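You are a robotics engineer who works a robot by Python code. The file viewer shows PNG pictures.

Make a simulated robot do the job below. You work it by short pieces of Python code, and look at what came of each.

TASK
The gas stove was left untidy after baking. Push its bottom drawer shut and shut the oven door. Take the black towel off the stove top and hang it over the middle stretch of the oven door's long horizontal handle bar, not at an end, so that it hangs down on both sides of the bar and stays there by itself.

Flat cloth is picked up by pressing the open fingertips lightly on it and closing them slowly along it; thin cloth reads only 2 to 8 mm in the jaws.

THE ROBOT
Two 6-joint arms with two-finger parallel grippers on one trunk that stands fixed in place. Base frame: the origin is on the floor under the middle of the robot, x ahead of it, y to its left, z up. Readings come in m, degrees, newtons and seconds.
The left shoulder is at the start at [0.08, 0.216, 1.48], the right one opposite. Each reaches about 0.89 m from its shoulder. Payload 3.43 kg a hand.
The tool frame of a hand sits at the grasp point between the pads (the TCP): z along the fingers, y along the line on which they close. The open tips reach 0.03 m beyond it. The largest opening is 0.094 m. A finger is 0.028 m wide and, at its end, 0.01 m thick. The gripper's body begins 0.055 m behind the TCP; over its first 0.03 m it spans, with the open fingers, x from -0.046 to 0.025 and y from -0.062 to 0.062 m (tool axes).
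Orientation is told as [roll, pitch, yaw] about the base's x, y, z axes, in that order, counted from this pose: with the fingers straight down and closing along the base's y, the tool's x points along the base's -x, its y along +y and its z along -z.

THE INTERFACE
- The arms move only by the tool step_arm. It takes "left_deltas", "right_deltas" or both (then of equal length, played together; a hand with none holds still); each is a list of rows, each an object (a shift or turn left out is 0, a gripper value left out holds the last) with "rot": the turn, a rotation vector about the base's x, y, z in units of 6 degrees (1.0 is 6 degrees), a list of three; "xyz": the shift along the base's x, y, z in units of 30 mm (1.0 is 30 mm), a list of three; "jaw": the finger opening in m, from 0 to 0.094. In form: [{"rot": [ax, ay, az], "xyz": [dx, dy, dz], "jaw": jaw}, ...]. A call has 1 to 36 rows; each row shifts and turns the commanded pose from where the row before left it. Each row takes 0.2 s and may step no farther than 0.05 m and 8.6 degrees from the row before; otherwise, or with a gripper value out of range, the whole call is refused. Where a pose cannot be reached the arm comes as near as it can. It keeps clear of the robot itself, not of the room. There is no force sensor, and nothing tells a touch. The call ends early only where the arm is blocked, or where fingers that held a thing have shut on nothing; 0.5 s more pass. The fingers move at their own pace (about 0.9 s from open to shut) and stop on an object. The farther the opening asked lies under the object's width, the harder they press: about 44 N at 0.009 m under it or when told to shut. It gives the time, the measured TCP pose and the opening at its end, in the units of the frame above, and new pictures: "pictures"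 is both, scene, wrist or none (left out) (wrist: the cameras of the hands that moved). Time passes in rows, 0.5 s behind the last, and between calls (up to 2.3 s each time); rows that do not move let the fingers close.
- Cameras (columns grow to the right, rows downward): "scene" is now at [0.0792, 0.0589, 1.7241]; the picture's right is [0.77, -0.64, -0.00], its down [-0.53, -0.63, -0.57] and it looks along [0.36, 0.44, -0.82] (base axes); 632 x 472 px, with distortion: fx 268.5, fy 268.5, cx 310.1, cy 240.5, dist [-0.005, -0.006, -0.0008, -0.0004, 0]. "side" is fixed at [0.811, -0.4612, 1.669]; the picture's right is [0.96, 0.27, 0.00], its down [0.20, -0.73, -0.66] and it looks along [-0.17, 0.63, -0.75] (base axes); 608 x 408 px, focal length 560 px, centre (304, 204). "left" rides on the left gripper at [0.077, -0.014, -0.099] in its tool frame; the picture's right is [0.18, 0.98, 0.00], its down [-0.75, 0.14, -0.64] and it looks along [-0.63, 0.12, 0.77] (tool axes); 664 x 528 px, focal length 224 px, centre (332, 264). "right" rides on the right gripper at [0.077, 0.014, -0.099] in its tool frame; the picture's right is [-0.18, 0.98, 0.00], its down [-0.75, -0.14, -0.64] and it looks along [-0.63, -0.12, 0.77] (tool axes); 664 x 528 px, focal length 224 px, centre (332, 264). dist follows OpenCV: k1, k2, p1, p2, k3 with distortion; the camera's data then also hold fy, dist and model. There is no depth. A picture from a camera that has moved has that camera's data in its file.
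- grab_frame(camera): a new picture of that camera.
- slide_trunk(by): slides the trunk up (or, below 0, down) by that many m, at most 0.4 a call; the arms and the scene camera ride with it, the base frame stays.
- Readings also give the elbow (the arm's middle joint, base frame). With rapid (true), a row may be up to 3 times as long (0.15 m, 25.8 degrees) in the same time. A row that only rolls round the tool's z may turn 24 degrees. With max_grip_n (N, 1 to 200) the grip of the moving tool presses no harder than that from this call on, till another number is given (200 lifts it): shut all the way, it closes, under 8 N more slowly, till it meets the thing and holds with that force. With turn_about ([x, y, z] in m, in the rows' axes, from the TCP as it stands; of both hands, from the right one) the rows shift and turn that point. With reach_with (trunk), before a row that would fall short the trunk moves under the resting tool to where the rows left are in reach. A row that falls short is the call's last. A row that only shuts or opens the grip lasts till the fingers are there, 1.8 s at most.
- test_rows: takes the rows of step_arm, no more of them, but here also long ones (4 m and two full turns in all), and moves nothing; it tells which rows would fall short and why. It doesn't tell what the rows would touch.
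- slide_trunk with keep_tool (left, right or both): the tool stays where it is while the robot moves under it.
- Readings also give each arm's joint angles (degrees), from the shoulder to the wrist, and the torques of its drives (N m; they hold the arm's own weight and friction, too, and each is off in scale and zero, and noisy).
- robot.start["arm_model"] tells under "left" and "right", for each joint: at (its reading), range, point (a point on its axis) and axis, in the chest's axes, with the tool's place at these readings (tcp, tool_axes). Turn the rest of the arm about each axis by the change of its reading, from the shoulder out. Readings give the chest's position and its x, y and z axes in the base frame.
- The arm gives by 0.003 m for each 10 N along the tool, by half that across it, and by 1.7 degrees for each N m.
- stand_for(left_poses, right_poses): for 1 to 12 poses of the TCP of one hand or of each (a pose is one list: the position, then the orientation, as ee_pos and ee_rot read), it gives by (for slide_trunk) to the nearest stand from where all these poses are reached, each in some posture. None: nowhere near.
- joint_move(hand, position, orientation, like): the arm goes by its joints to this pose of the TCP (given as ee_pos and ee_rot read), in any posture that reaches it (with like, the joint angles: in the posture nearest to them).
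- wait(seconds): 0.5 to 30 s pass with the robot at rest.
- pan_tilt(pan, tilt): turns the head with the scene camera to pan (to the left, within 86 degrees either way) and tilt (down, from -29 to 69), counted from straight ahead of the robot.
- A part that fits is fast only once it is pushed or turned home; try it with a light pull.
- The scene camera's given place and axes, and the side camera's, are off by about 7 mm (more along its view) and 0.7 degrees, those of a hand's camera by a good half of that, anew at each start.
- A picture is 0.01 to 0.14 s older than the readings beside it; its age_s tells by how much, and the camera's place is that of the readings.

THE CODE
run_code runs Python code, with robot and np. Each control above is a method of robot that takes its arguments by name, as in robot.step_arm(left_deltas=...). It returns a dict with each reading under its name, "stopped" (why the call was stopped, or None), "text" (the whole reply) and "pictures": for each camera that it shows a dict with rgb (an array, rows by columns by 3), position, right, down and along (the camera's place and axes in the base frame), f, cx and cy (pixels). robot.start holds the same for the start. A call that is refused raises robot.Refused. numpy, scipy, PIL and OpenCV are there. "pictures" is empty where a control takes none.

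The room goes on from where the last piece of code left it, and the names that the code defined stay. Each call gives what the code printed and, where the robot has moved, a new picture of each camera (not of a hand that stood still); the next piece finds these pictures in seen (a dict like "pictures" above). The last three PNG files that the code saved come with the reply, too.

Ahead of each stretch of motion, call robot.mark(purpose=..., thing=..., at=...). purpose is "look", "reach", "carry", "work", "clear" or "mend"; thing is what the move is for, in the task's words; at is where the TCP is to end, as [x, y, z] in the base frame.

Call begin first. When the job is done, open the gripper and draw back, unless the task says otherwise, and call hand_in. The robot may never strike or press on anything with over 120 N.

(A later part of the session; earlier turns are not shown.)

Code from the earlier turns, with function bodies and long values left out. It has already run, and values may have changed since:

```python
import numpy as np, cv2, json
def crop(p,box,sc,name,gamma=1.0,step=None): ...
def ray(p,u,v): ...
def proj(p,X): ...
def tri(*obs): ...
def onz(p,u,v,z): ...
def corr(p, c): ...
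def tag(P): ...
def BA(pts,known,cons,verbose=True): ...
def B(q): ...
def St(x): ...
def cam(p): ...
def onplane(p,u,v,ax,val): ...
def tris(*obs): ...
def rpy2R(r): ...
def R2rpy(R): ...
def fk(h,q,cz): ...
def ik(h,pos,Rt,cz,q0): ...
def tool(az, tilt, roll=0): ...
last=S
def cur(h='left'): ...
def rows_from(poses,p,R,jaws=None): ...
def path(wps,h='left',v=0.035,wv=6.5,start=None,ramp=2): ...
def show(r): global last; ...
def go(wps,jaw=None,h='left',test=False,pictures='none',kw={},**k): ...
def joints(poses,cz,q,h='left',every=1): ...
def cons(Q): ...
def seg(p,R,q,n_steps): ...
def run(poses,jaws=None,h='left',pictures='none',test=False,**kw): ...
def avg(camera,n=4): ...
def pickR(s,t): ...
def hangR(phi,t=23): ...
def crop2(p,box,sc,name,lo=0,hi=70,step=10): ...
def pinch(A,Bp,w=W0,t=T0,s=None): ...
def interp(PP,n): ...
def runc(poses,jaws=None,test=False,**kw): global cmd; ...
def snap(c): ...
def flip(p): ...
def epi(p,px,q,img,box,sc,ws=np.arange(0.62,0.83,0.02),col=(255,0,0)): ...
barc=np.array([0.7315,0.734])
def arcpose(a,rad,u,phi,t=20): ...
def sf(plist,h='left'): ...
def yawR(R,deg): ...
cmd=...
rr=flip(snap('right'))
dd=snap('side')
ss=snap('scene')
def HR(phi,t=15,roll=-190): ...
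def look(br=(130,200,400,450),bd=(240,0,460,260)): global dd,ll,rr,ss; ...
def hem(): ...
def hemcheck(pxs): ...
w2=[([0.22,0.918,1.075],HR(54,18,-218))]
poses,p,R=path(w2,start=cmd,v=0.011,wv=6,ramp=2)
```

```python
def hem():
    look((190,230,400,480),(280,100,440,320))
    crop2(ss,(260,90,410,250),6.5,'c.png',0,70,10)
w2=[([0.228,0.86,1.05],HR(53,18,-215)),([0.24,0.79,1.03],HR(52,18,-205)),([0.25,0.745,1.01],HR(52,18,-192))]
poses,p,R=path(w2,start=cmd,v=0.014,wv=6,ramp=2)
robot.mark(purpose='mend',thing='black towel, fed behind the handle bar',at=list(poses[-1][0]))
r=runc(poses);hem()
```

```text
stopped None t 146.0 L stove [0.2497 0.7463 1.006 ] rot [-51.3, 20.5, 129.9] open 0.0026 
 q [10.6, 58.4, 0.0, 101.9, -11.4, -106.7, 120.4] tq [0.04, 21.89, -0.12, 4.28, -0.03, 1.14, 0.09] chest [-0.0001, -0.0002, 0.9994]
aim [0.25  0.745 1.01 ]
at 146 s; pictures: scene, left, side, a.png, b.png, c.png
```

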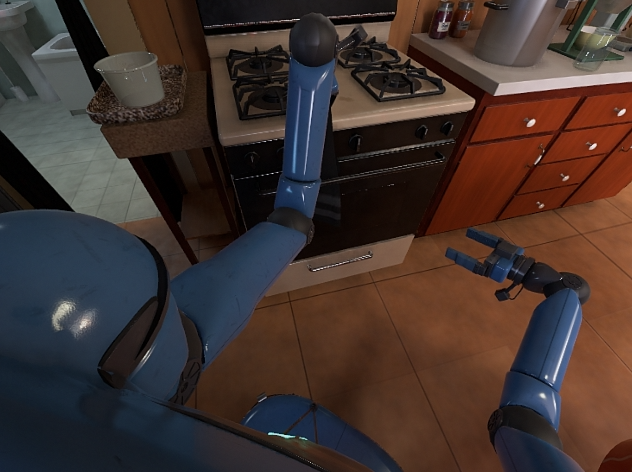

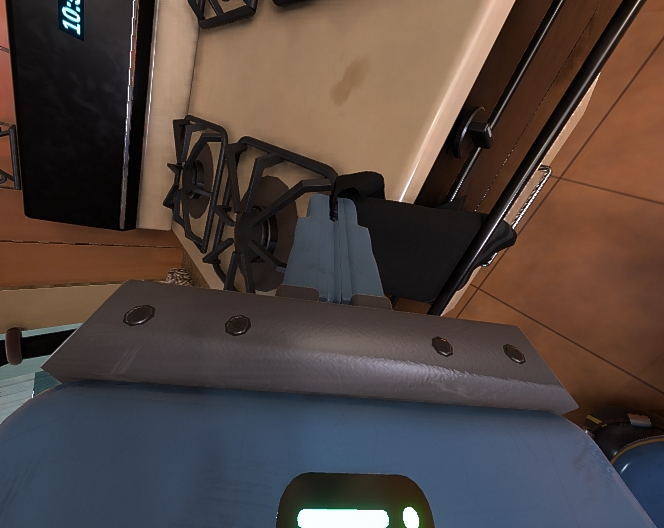

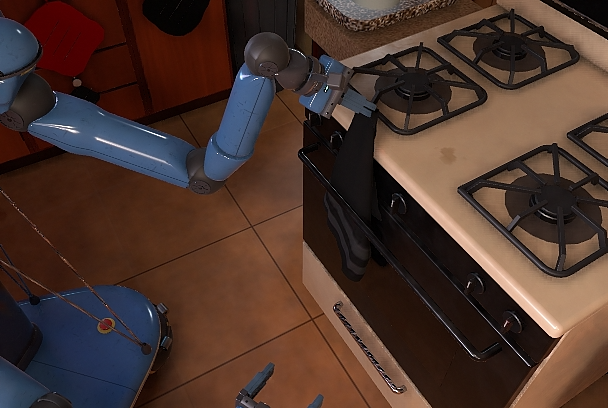

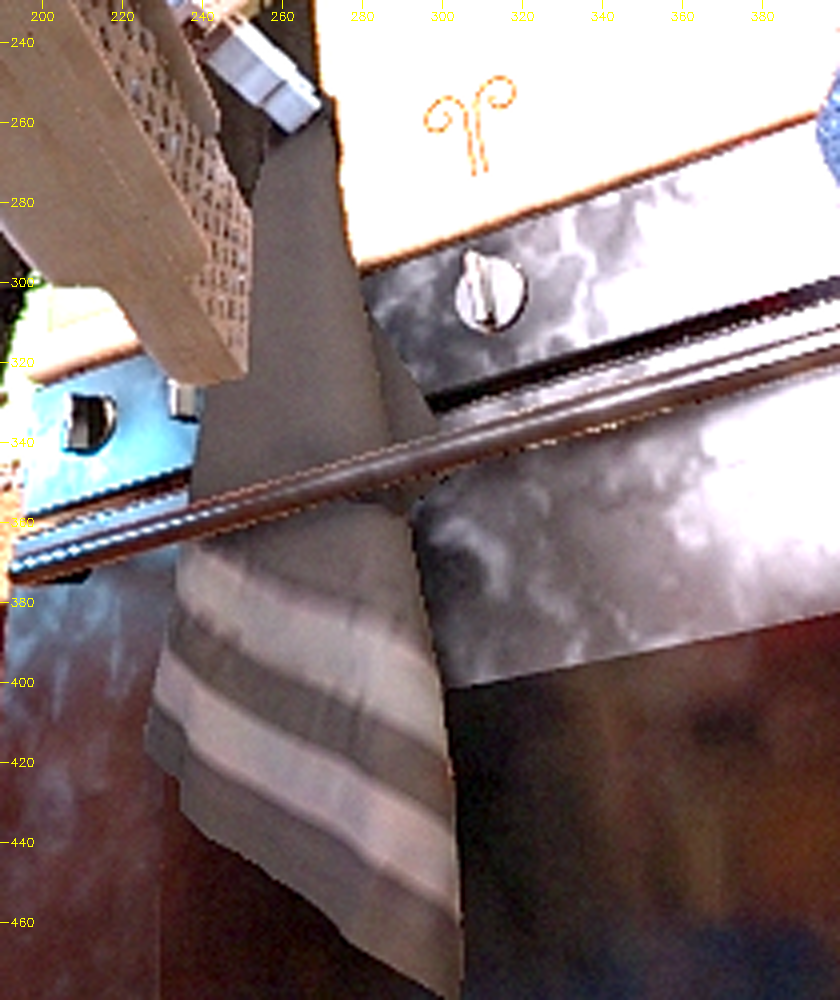

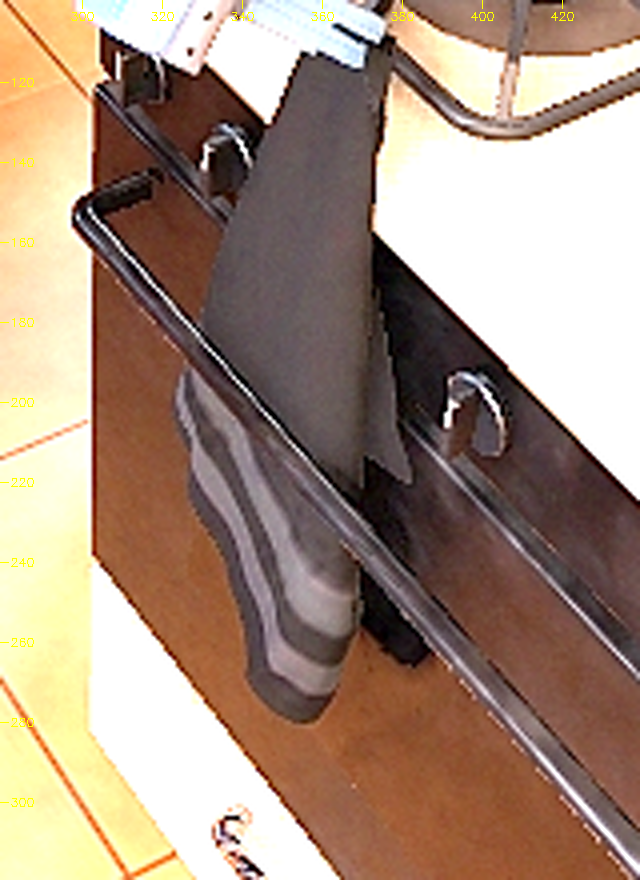

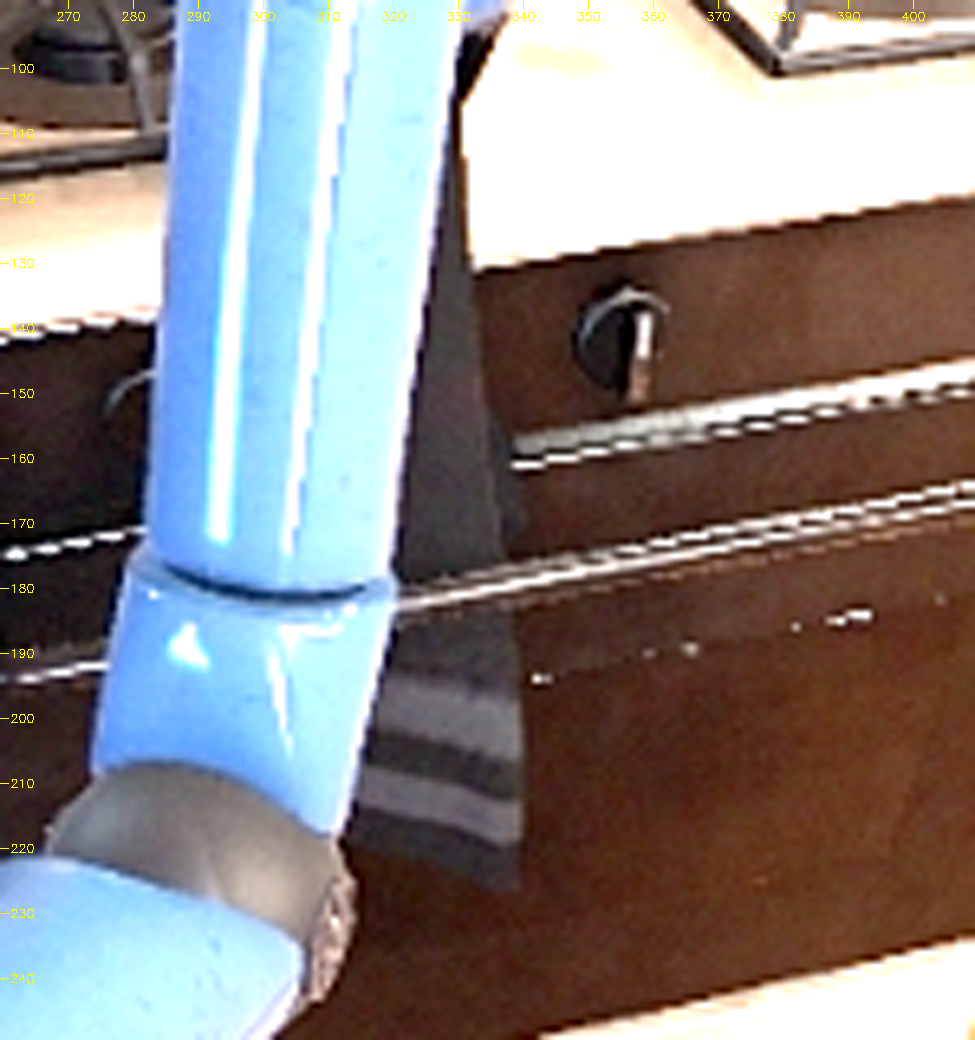

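```python
print('tip',tris((rr,305,481),(ss,339,227)),'plain',tris((rr,303,350),(dd,383,220)),'span',onplane(rr,236,355,1,0.745),onplane(rr,290,345,1,0.75))
w2=[([0.257,0.70,0.998],HR(54,18,-185)),([0.31,0.672,0.988],HR(54,18,-180)),([0.395,0.668,0.975],HR(52,18,-180))]
poses,p,R=path(w2,start=cmd,v=0.016,wv=6,ramp=2)
robot.mark(purpose='mend',thing='black towel, to the middle of the handle bar',at=list(poses[-1][0]))
r=runc(poses)
def hem():
    look((220,230,460,527),(300,140,460,360))
    crop2(ss,(290,110,440,270),6.5,'c.png',0,70,10)
hem()
```

```text
tip (array([0.3309, 0.7308, 0.5181]), [0.0065, 0.0065]) plain (array([0.333 , 0.7802, 0.7277]), [0.0022, 0.0022]) span [0.1812 0.745  0.7488] [0.3221 0.75   0.7392]
stopped None t 149.5 L stove [0.3933 0.6689 0.9718] rot [-53.7, 10.9, 122.1] open 0.0026 
 q [-7.7, 57.6, 0.0, 92.0, -25.7, -98.8, 119.1] tq [0.5, 22.8, 0.04, 5.9, -0.22, 0.89, 0.15] chest [-0.0001, -0.0003, 0.9994]
aim [0.395 0.668 0.975]
at 150 s; pictures: scene, left, side, a.png, b.png, c.png
```

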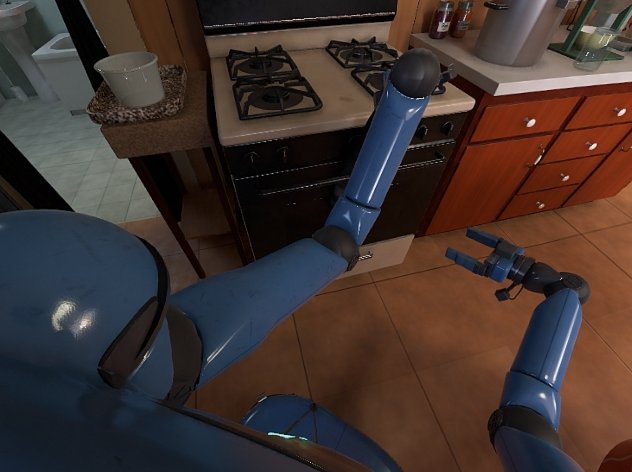

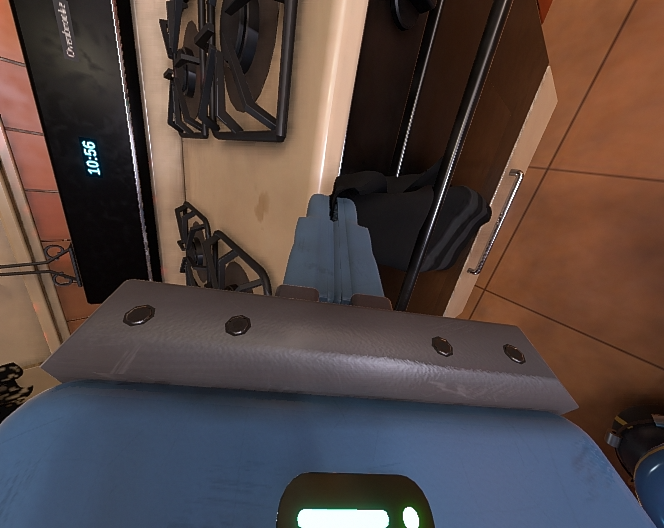

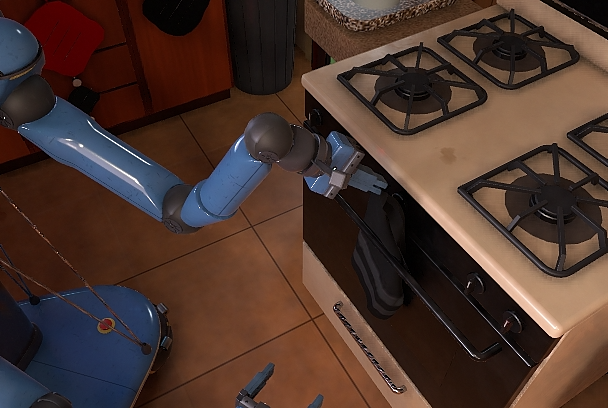

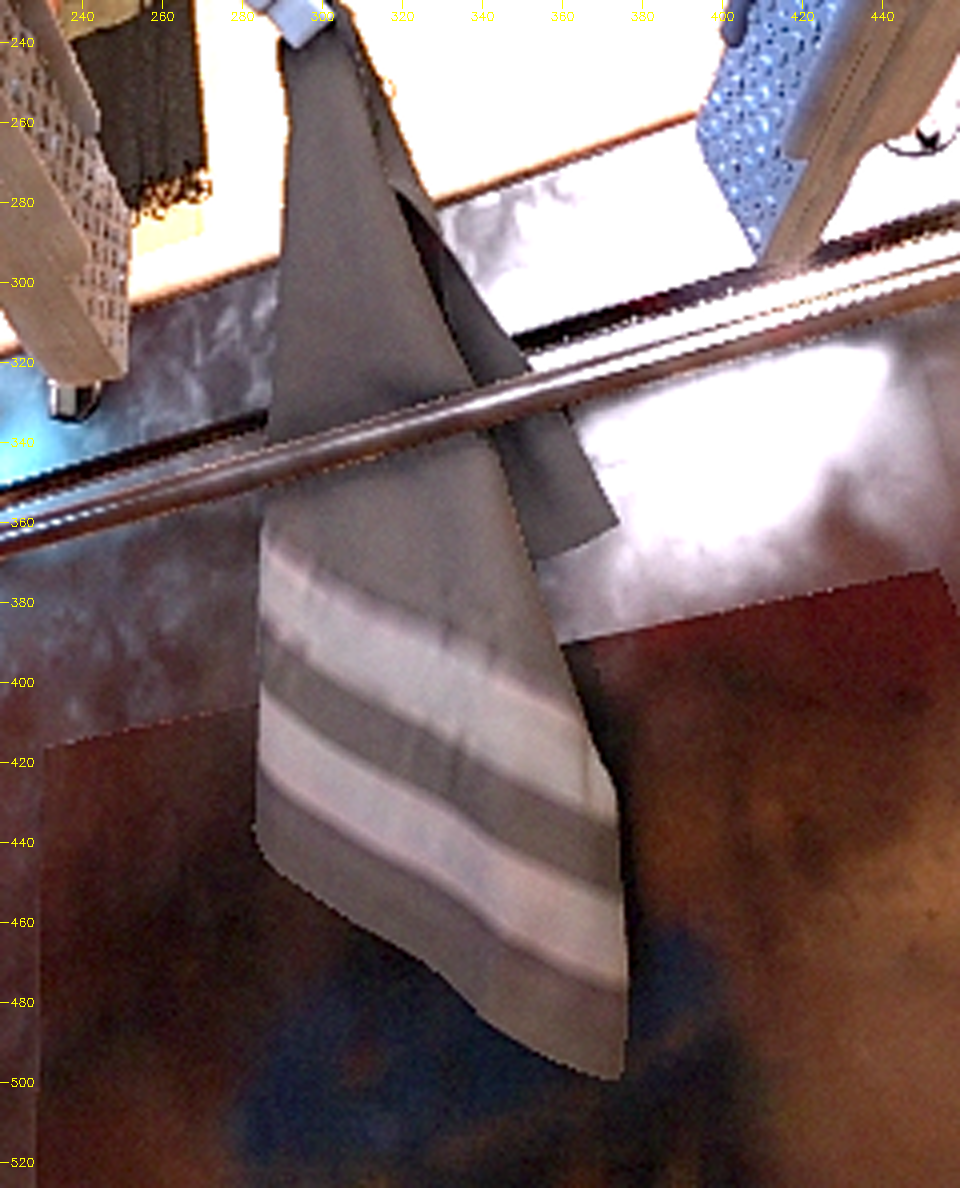

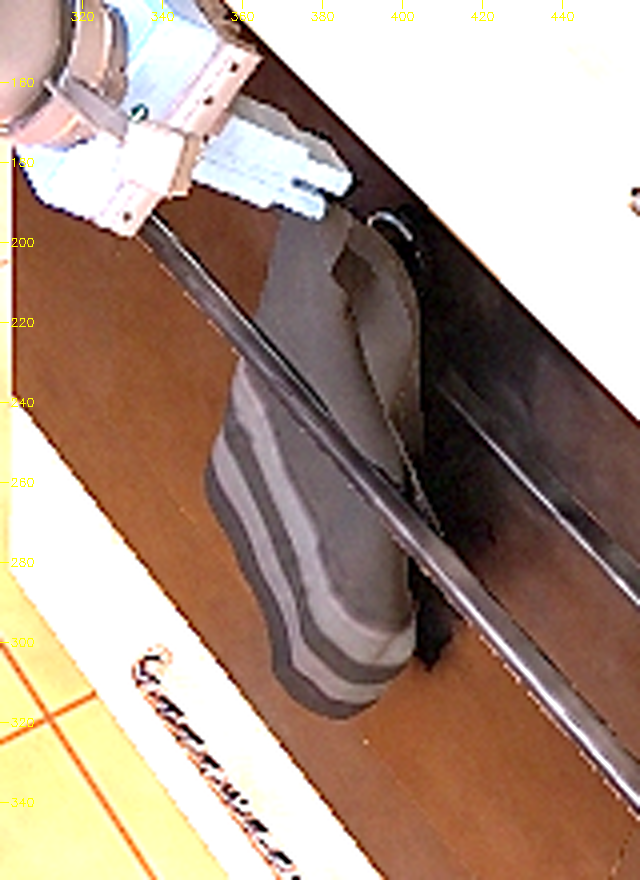

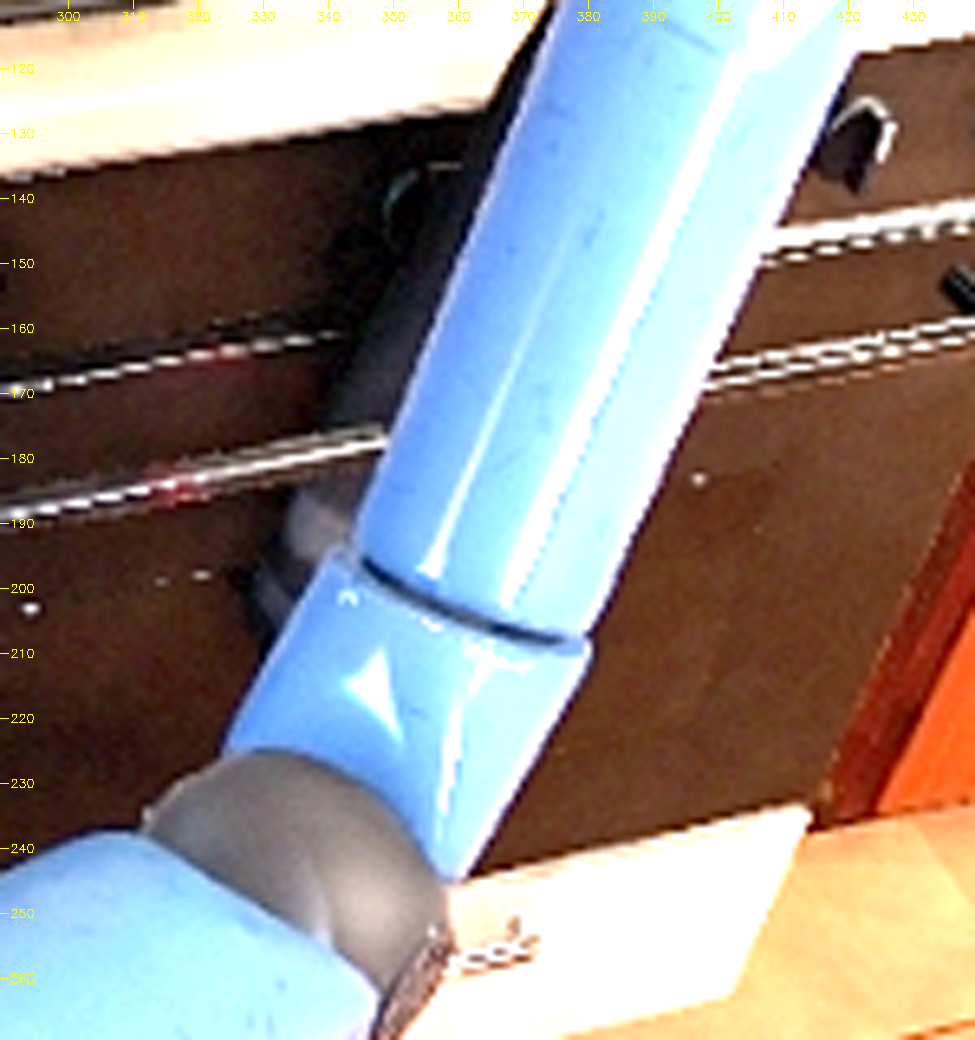

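```python
rrA=rr
print('span',onplane(rr,286,345,1,0.745),onplane(rr,357,327,1,0.755))
print('tip',[onplane(rr,375,500,1,w) for w in (0.72,0.74,0.76)],tris((rr,370,499),(dd,388,319)))
print('plain',[onplane(rr,374.5,360,1,w) for w in (0.75,0.77)])
print('left hem',tris((rr,284,440),(dd,351,262)))
pin=St(cur()[0]+0.028*cur()[1][:,2]);print(pin,np.linalg.norm(pin[1:]-barc))
g=np.stack(np.meshgrid(np.linspace(0,0.365,100),np.linspace(0,0.39,100)),-1).reshape(-1,2);rad=np.linalg.norm(g-[0.056,0.036],axis=1)
print([(x,round(float((rad<x).mean()),2)) for x in (0.21,0.22,0.23,0.24,0.25,0.26)],rad.max())
def arcpose2(a,rad,u,phi,t=18):
    R=HR(phi,t,-180);a=np.radians(a)
    pin=np.array([u,barc[0]-rad*np.sin(a),barc[1]+rad*np.cos(a)])
    return list(pin-0.028*St(R[:,2])),R
w2=[arcpose2(35,0.222,0.395,54),arcpose2(60,0.213,0.388,58),arcpose2(85,0.203,0.383,63),arcpose2(110,0.193,0.38,70),arcpose2(135,0.184,0.38,78),arcpose2(160,0.177,0.38,86)]
poses,p,R=path(w2,start=cmd,v=0.02,wv=5,ramp=2);runc(poses,test=True);q=joints(poses,1.0,last['left_joint angles'],every=4)
```

```text
span [0.3154 0.745  0.7404] [0.4739 0.755  0.7392]
tip [array([0.45  , 0.72  , 0.5004]), array([0.4434, 0.74  , 0.4928]), array([0.4367, 0.76  , 0.4851])] (array([0.4352, 0.7466, 0.4914]), [0.0014, 0.0014])
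plain [array([0.4926, 0.75  , 0.6741]), array([0.4883, 0.77  , 0.6749])]
left hem (array([0.3065, 0.724 , 0.5818]), [0.0007, 0.0007])
[0.402  0.69   0.9555] 0.22538018490923173
[(0.21, 0.39), (0.22, 0.42), (0.23, 0.45), (0.24, 0.48), (0.25, 0.52), (0.26, 0.55)] 0.4698904127559957
29 left hand would fall short: row 26, 27, 28 (row 26: joint 6 at its end (1 is at the shoulder); short by 0.011 m and 1.0 degrees; another posture of the arm reaches the last pose; with reach_with the robot looks for a place from which the rows are in reach)
0 [0.394 0.661 0.973] [  -8.   57.    0.   93.  -26. -100.  119.] 0.0 elb [0.18 0.4  0.84] wr [0.33 0.51 1.09]
4 [0.388 0.595 0.941] [ -15.   49.    0.  105.  -32. -103.  120.] 0.0 elb [0.17 0.35 0.79] wr [0.32 0.44 1.06]
8 [0.382 0.539 0.884] [-21.  37.   0. 113. -39. -99. 123.] 0.0 elb [0.14 0.3  0.73] wr [0.32 0.38 0.99]
12 [0.377 0.511 0.81 ] [-26.  25.   0. 114. -44. -90. 131.] 0.0 elb [0.09 0.27 0.69] wr [0.31 0.34 0.91]
16 [0.373 0.509 0.73 ] [-27.  16.   0. 109. -49. -77. 141.] 0.0 elb [0.04 0.25 0.66] wr [0.31 0.33 0.81]
20 [0.371 0.536 0.656] [-24.  11.   0.  96. -59. -62. 154.] 0.0 elb [0.01 0.25 0.65] wr [0.31 0.35 0.71]
24 [0.371 0.59  0.598] [-18.  14.   0.  79. -75. -48. 171.] 0.0 elb [0.02 0.26 0.66] wr [0.31 0.4  0.63]
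25 [0.371 0.607 0.587] [-16.  15.   0.  75. -77. -45. 172.] 0.037 elb [0.02 0.27 0.66] wr [0.31 0.42 0.62]
26 [0.371 0.625 0.577] [-14.  16.   0.  73. -78. -42. 172.] 0.079 elb [0.03 0.28 0.66] wr [0.3  0.43 0.62]
27 [0.371 0.638 0.572] [-12.  17.   0.  71. -78. -40. 172.] 0.107 elb [0.03 0.28 0.66] wr [0.3  0.45 0.61]
28 [0.371 0.644 0.57 ] [-12.  17.   0.  70. -79. -39. 172.] 0.12 elb [0.03 0.29 0.67] wr [0.3  0.45 0.61]
at 150 s; pictures: scene, side
```

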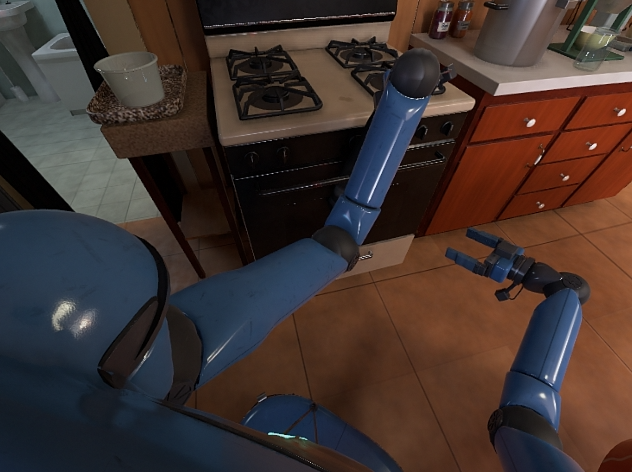

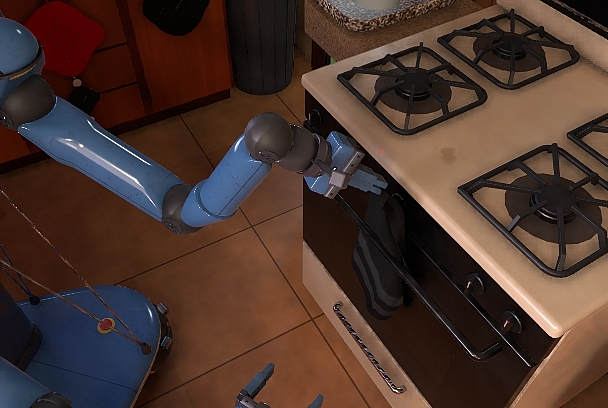

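```python
def arcpose2(a,rad,u,phi,t=18,roll=-180):
    R=HR(phi,t,roll);a=np.radians(a)
    pin=np.array([u,barc[0]-rad*np.sin(a),barc[1]+rad*np.cos(a)])
    return list(pin-0.028*St(R[:,2])),R
w2=[arcpose2(35,0.223,0.397,54),arcpose2(60,0.215,0.39,57),arcpose2(85,0.206,0.385,61),arcpose2(110,0.197,0.382,65),arcpose2(135,0.188,0.382,70,roll=-178),arcpose2(160,0.181,0.382,74,roll=-174)]
poses,p,R=path(w2,start=cmd,v=0.02,wv=5,ramp=2)
tx=robot.test_rows(left_deltas=rows_from(poses,*cmd))['text'];print(tx);q=joints(poses,1.0,last['left_joint angles'],every=9)
def hem():
    look((200,280,460,527),(280,180,460,380))
    crop2(ss,(290,130,440,290),6.5,'c.png',0,70,10)
if tx.startswith('every'):
    robot.mark(purpose='mend',thing='black towel, folded down over the handle bar',at=list(poses[-1][0]))
    r=runc(poses);hem()
```

```text
every row is in reach
0 [0.395 0.661 0.973] [  -8.   57.    0.   93.  -26. -100.  119.] 0.0 elb [0.18 0.4  0.84] wr [0.33 0.51 1.09]
9 [0.383 0.531 0.873] [-22.  36.   0. 113. -40. -99. 124.] 0.0 elb [0.14 0.3  0.73] wr [0.32 0.37 0.98]
18 [0.374 0.514 0.704] [-26.  15.   0. 106. -48. -75. 144.] 0.0 elb [0.03 0.25 0.66] wr [0.31 0.34 0.79]
27 [0.373 0.625 0.578] [-14.  17.   0.  74. -65. -45. 161.] 0.0 elb [0.03 0.28 0.66] wr [0.31 0.44 0.64]
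29 [0.373 0.644 0.571] [-12.  19.   0.  70. -68. -42. 163.] 0.0 elb [0.04 0.29 0.67] wr [0.31 0.46 0.62]
stopped None t 156.4 L stove [0.3737 0.6465 0.5685] rot [-74.7, -0.9, 117.8] open 0.0026 
 q [-11.9, 19.1, 0.0, 69.2, -68.5, -41.7, 163.8] tq [0.09, 17.17, -0.17, 7.85, -0.76, 0.37, 0.21] chest [-0.0003, -0.0003, 0.9994]
aim [0.3733 0.644  0.5713]
at 156 s; pictures: scene, left, side, a.png, b.png, c.png
```

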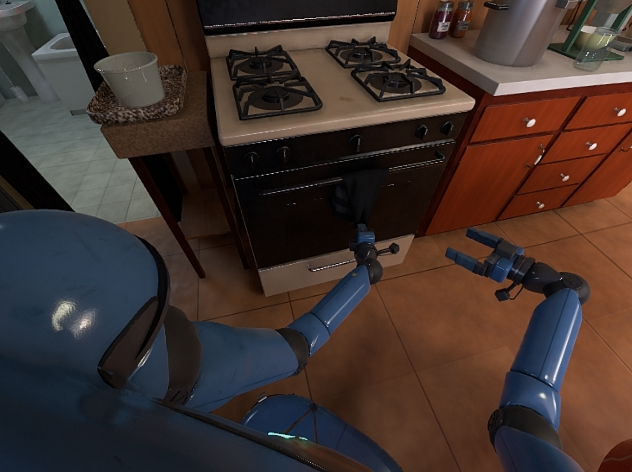

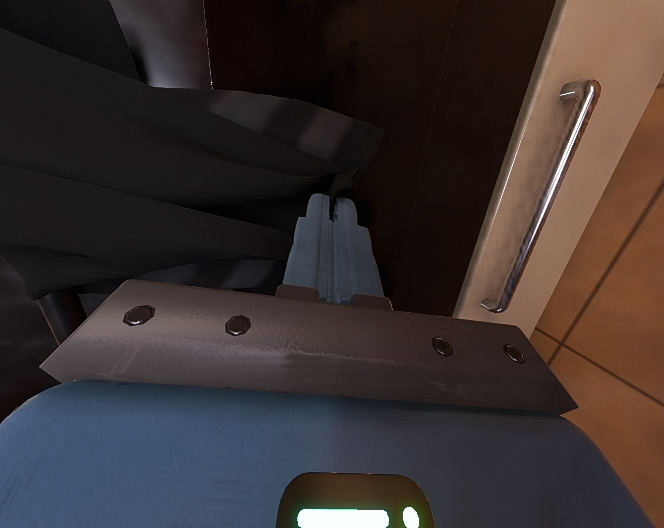

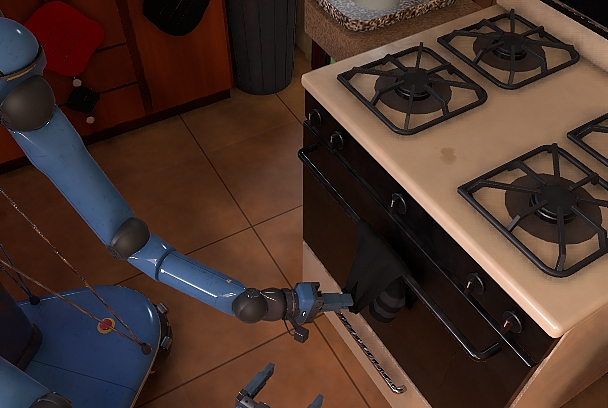

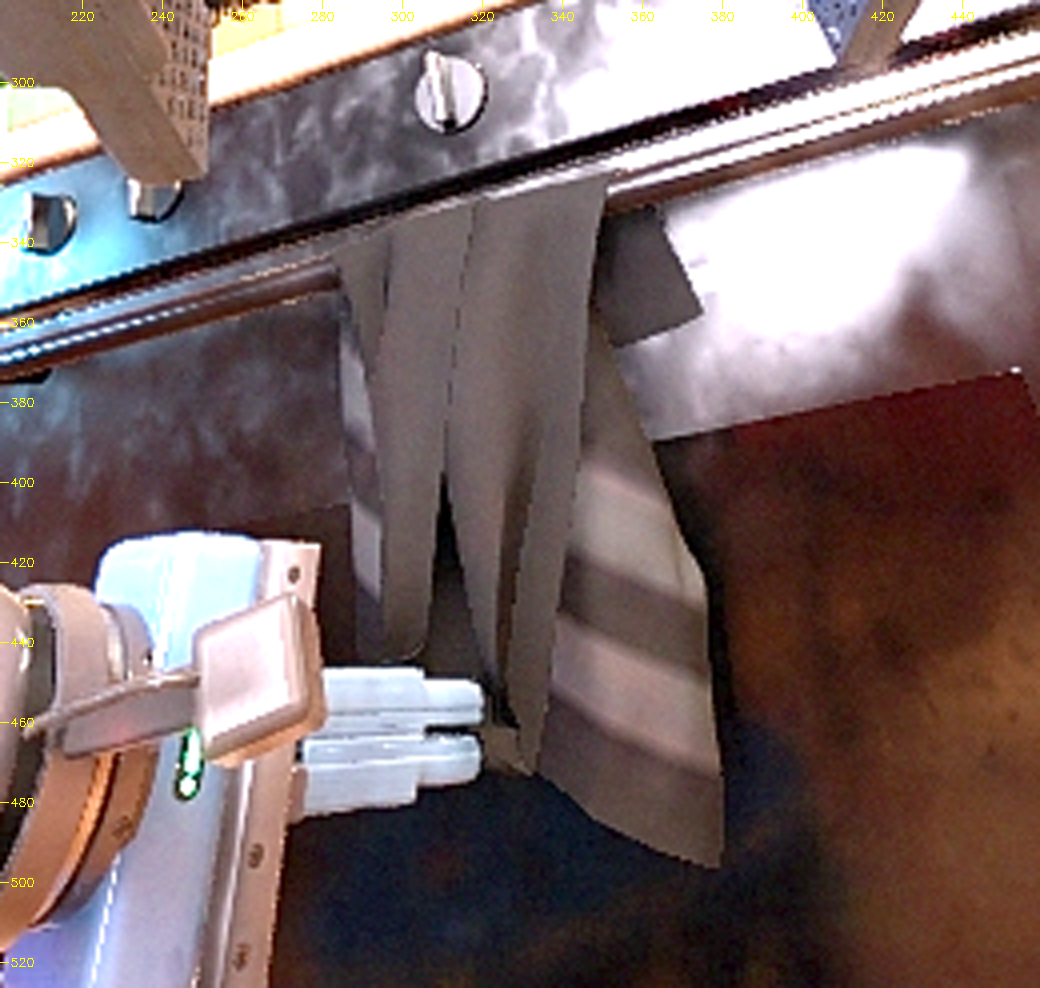

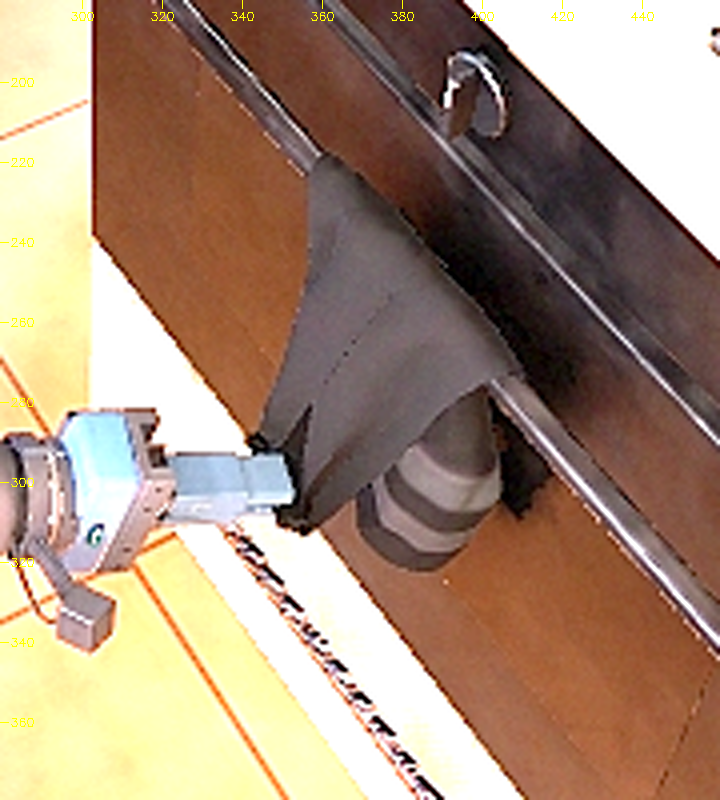

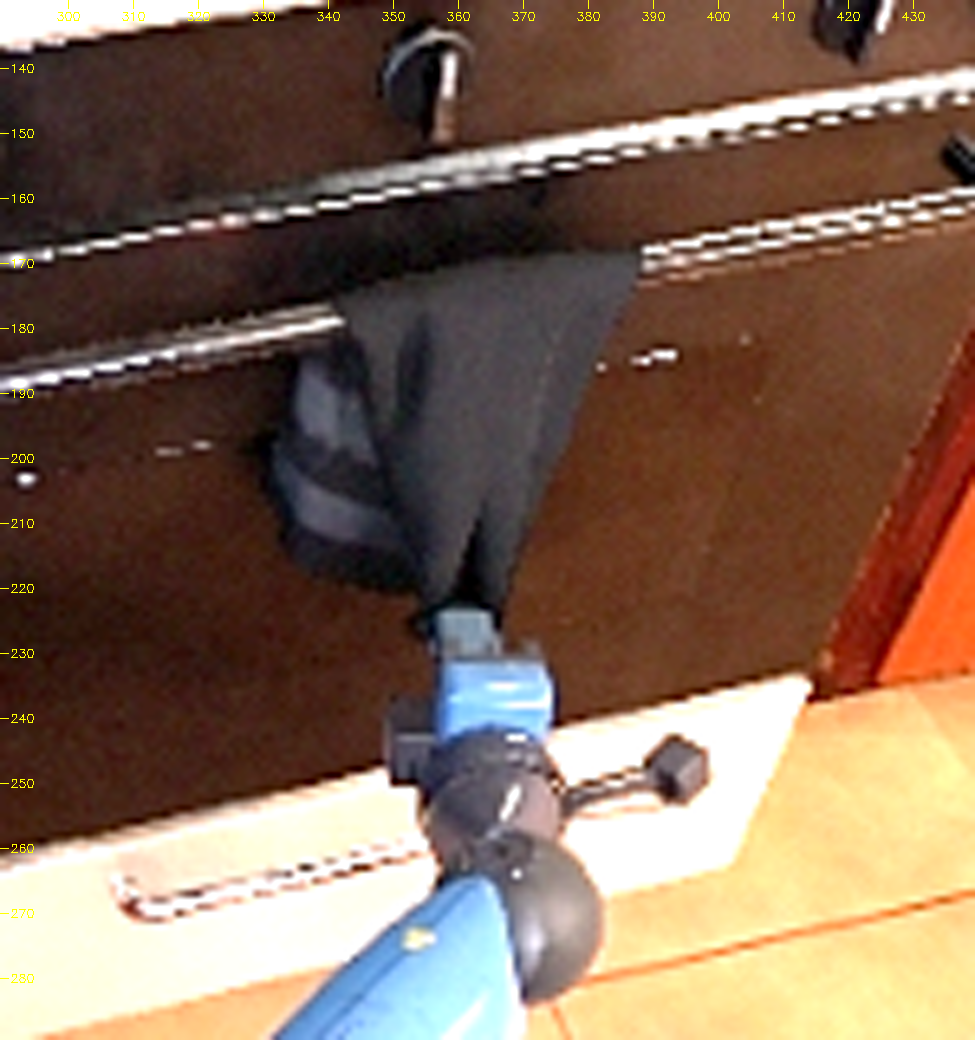

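```python
print('tip',onplane(rr,379.5,496.5,1,0.748),'plain',onplane(rr,375,358,1,0.765))
pin=St(cur()[0]+0.028*cur()[1][:,2]);print(pin,np.linalg.norm(pin[1:]-barc))
w2=[arcpose2(166,0.203,0.382,74,roll=-172)]
poses,p,R=path(w2,start=cmd,v=0.008,wv=5,ramp=1)
robot.mark(purpose='mend',thing='black towel, balanced on the handle bar',at=list(poses[-1][0]))
r=runc(poses);hem()
```

```text
tip [0.4487 0.748  0.4933] plain [0.4912 0.765  0.678 ]
[0.3822 0.6721 0.5611] 0.1828176357314401
stopped None t 157.9 L stove [0.3727 0.6581 0.541 ] rot [-74.6, -3.0, 117.1] open 0.0026 
 q [-10.4, 21.3, 0.0, 61.0, -74.8, -38.1, 169.8] tq [-0.37, 16.62, -0.13, 8.15, -0.7, 0.11, 0.21] chest [-0.0003, -0.0003, 0.9994]
aim [0.3733 0.6568 0.5444]
at 158 s; pictures: scene, left, side, a.png, b.png, c.png
```

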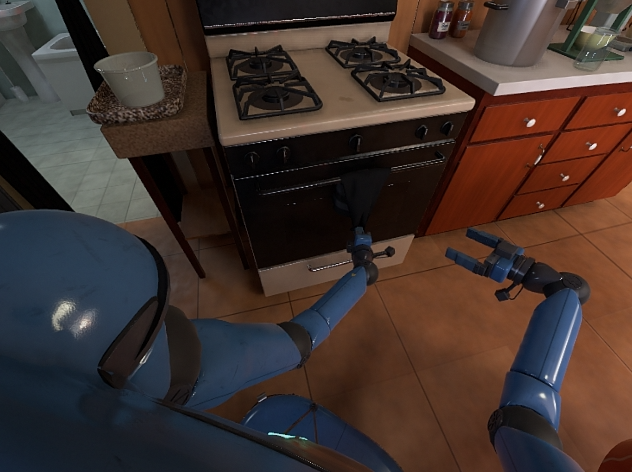

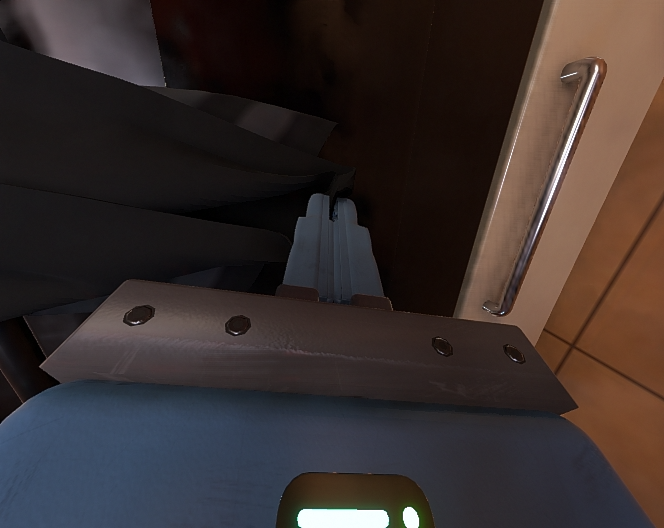

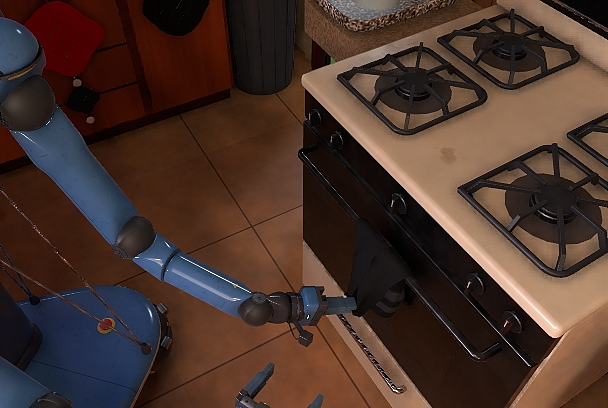

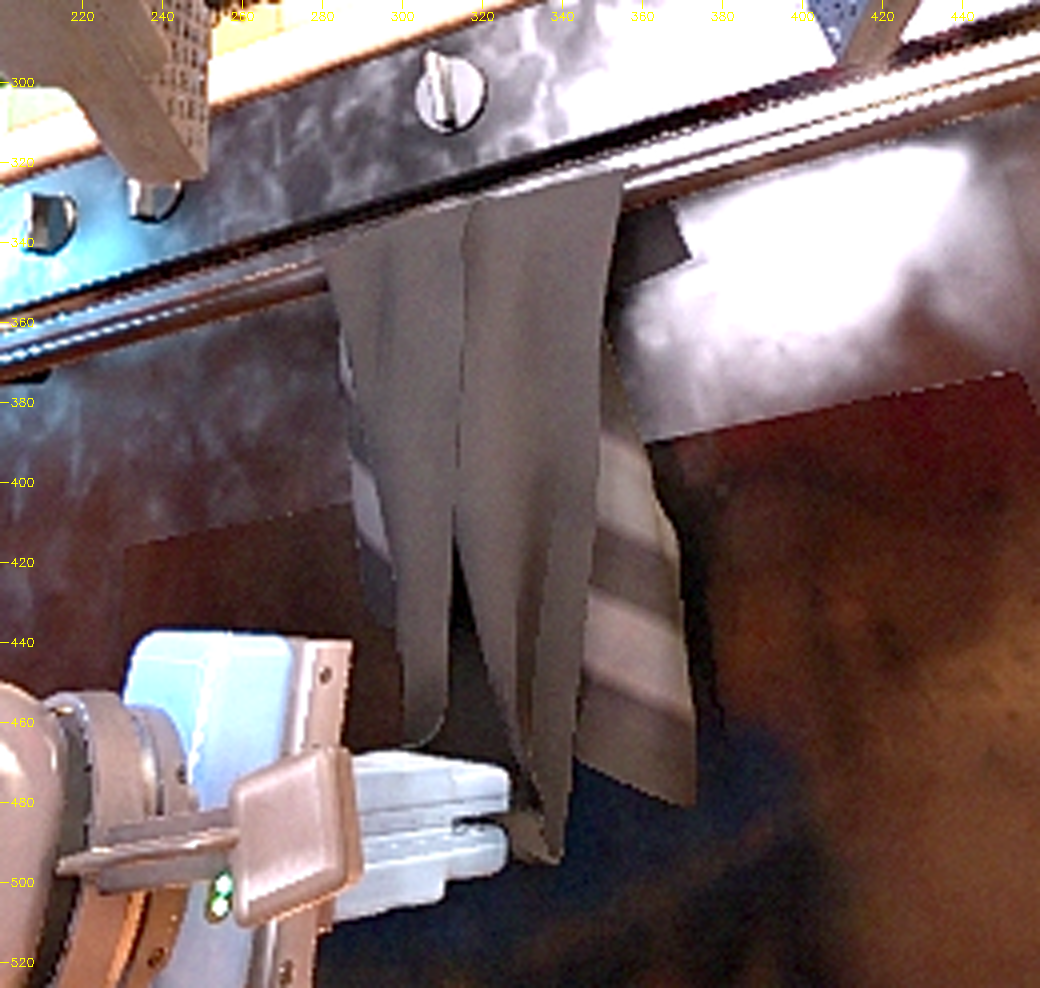

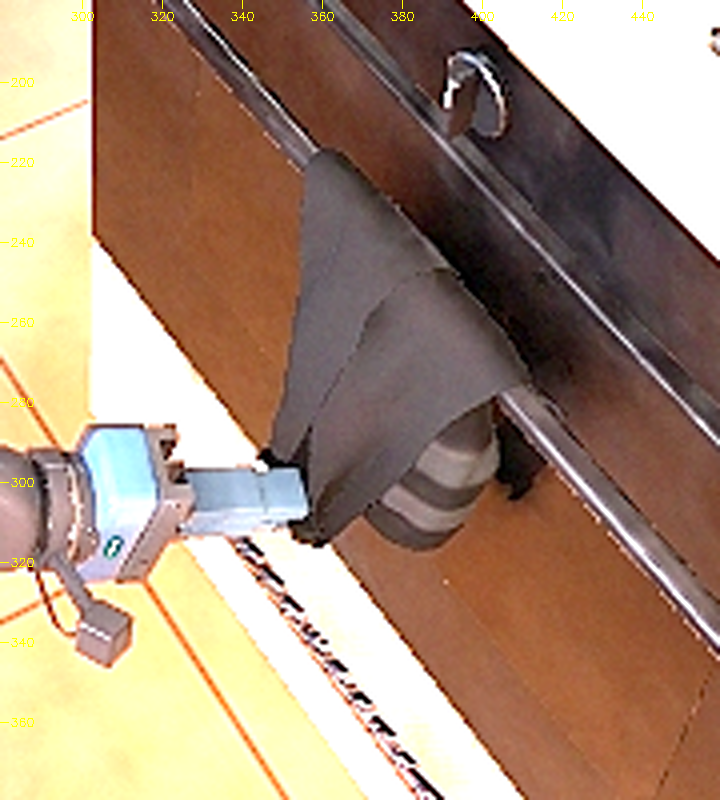

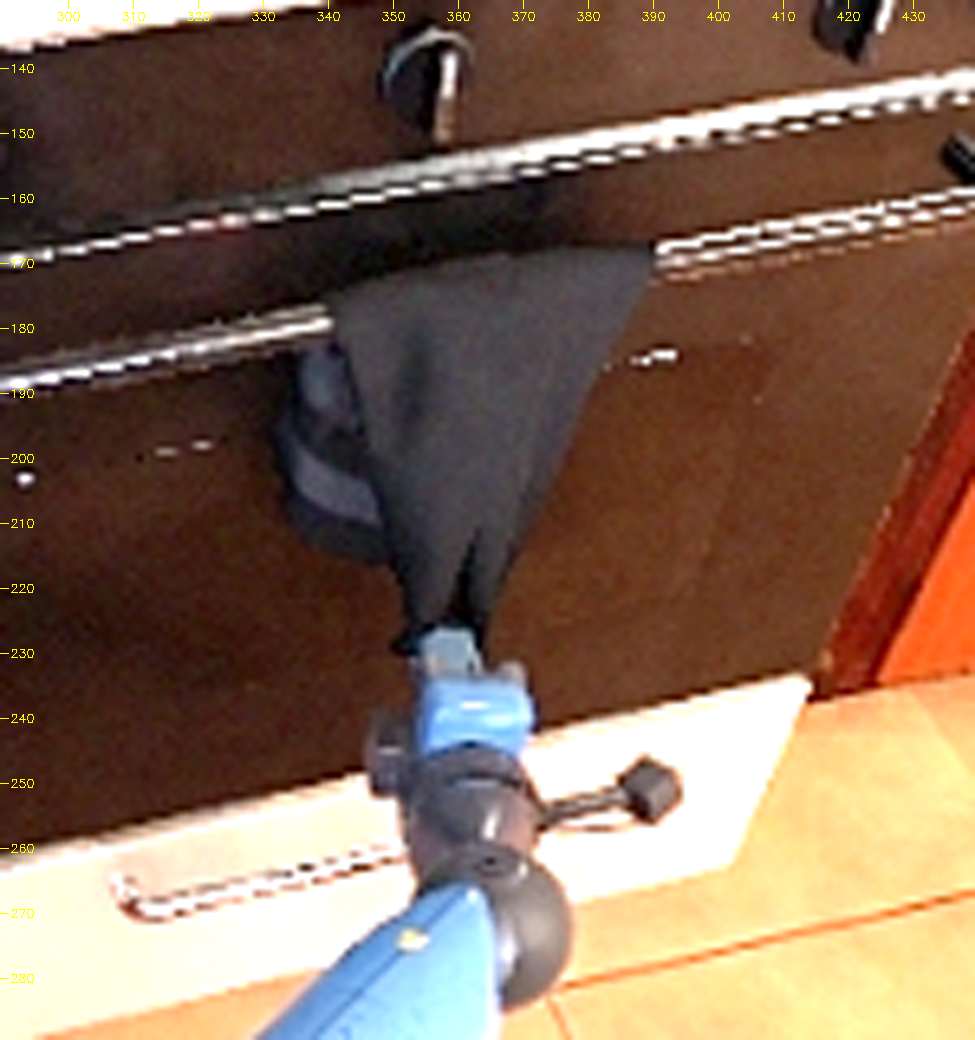

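```python
print('tip',onplane(rr,373,480.5,1,0.748));rrB=rr
w2=[([0.35,0.585,0.555],HR(72,18,-170)),([0.25,0.49,0.60],HR(68,18,-168))]
poses,p,R=path(w2,start=cmd,v=0.028,ramp=3)
poses=[cmd]+poses;jw=[0.025]+[None]*3+[0.08]*(len(poses)-4)
runc(poses,jw,test=True)
robot.mark(purpose='clear',thing='black towel',at=list(poses[-1][0]))
r=runc(poses,jw)
rrC=flip(snap('right'))
r=robot.wait(seconds=5);show(r);hem()
crop2(rrC,(200,280,460,527),4,'b.png',0,70,20)
```

```text
tip [0.4438 0.748  0.5117]
12 every row is in reach
stopped None t 161.7 L stove [0.2496 0.4896 0.5977] rot [-69.1, -4.2, 115.6] open 0.0801 
 q [-24.1, -9.8, 0.0, 112.7, -56.7, -60.6, 146.2] tq [0.21, 7.94, 0.1, 7.73, -0.94, 0.45, 0.22] chest [-0.0004, 0.0002, 0.9993]
aim [0.25 0.49 0.6 ]
stopped None t 166.7 L stove [0.2501 0.4899 0.5975] rot [-69.1, -4.3, 115.6] open 0.0801 
 q [-24.1, -9.7, 0.0, 112.6, -56.8, -60.7, 146.3] tq [0.52, 7.3, -0.09, 7.97, -0.81, 0.53, 0.15] chest [-0.0003, 0.0002, 0.9993]
at 167 s; pictures: scene, left, side, a.png, c.png, b.png
```

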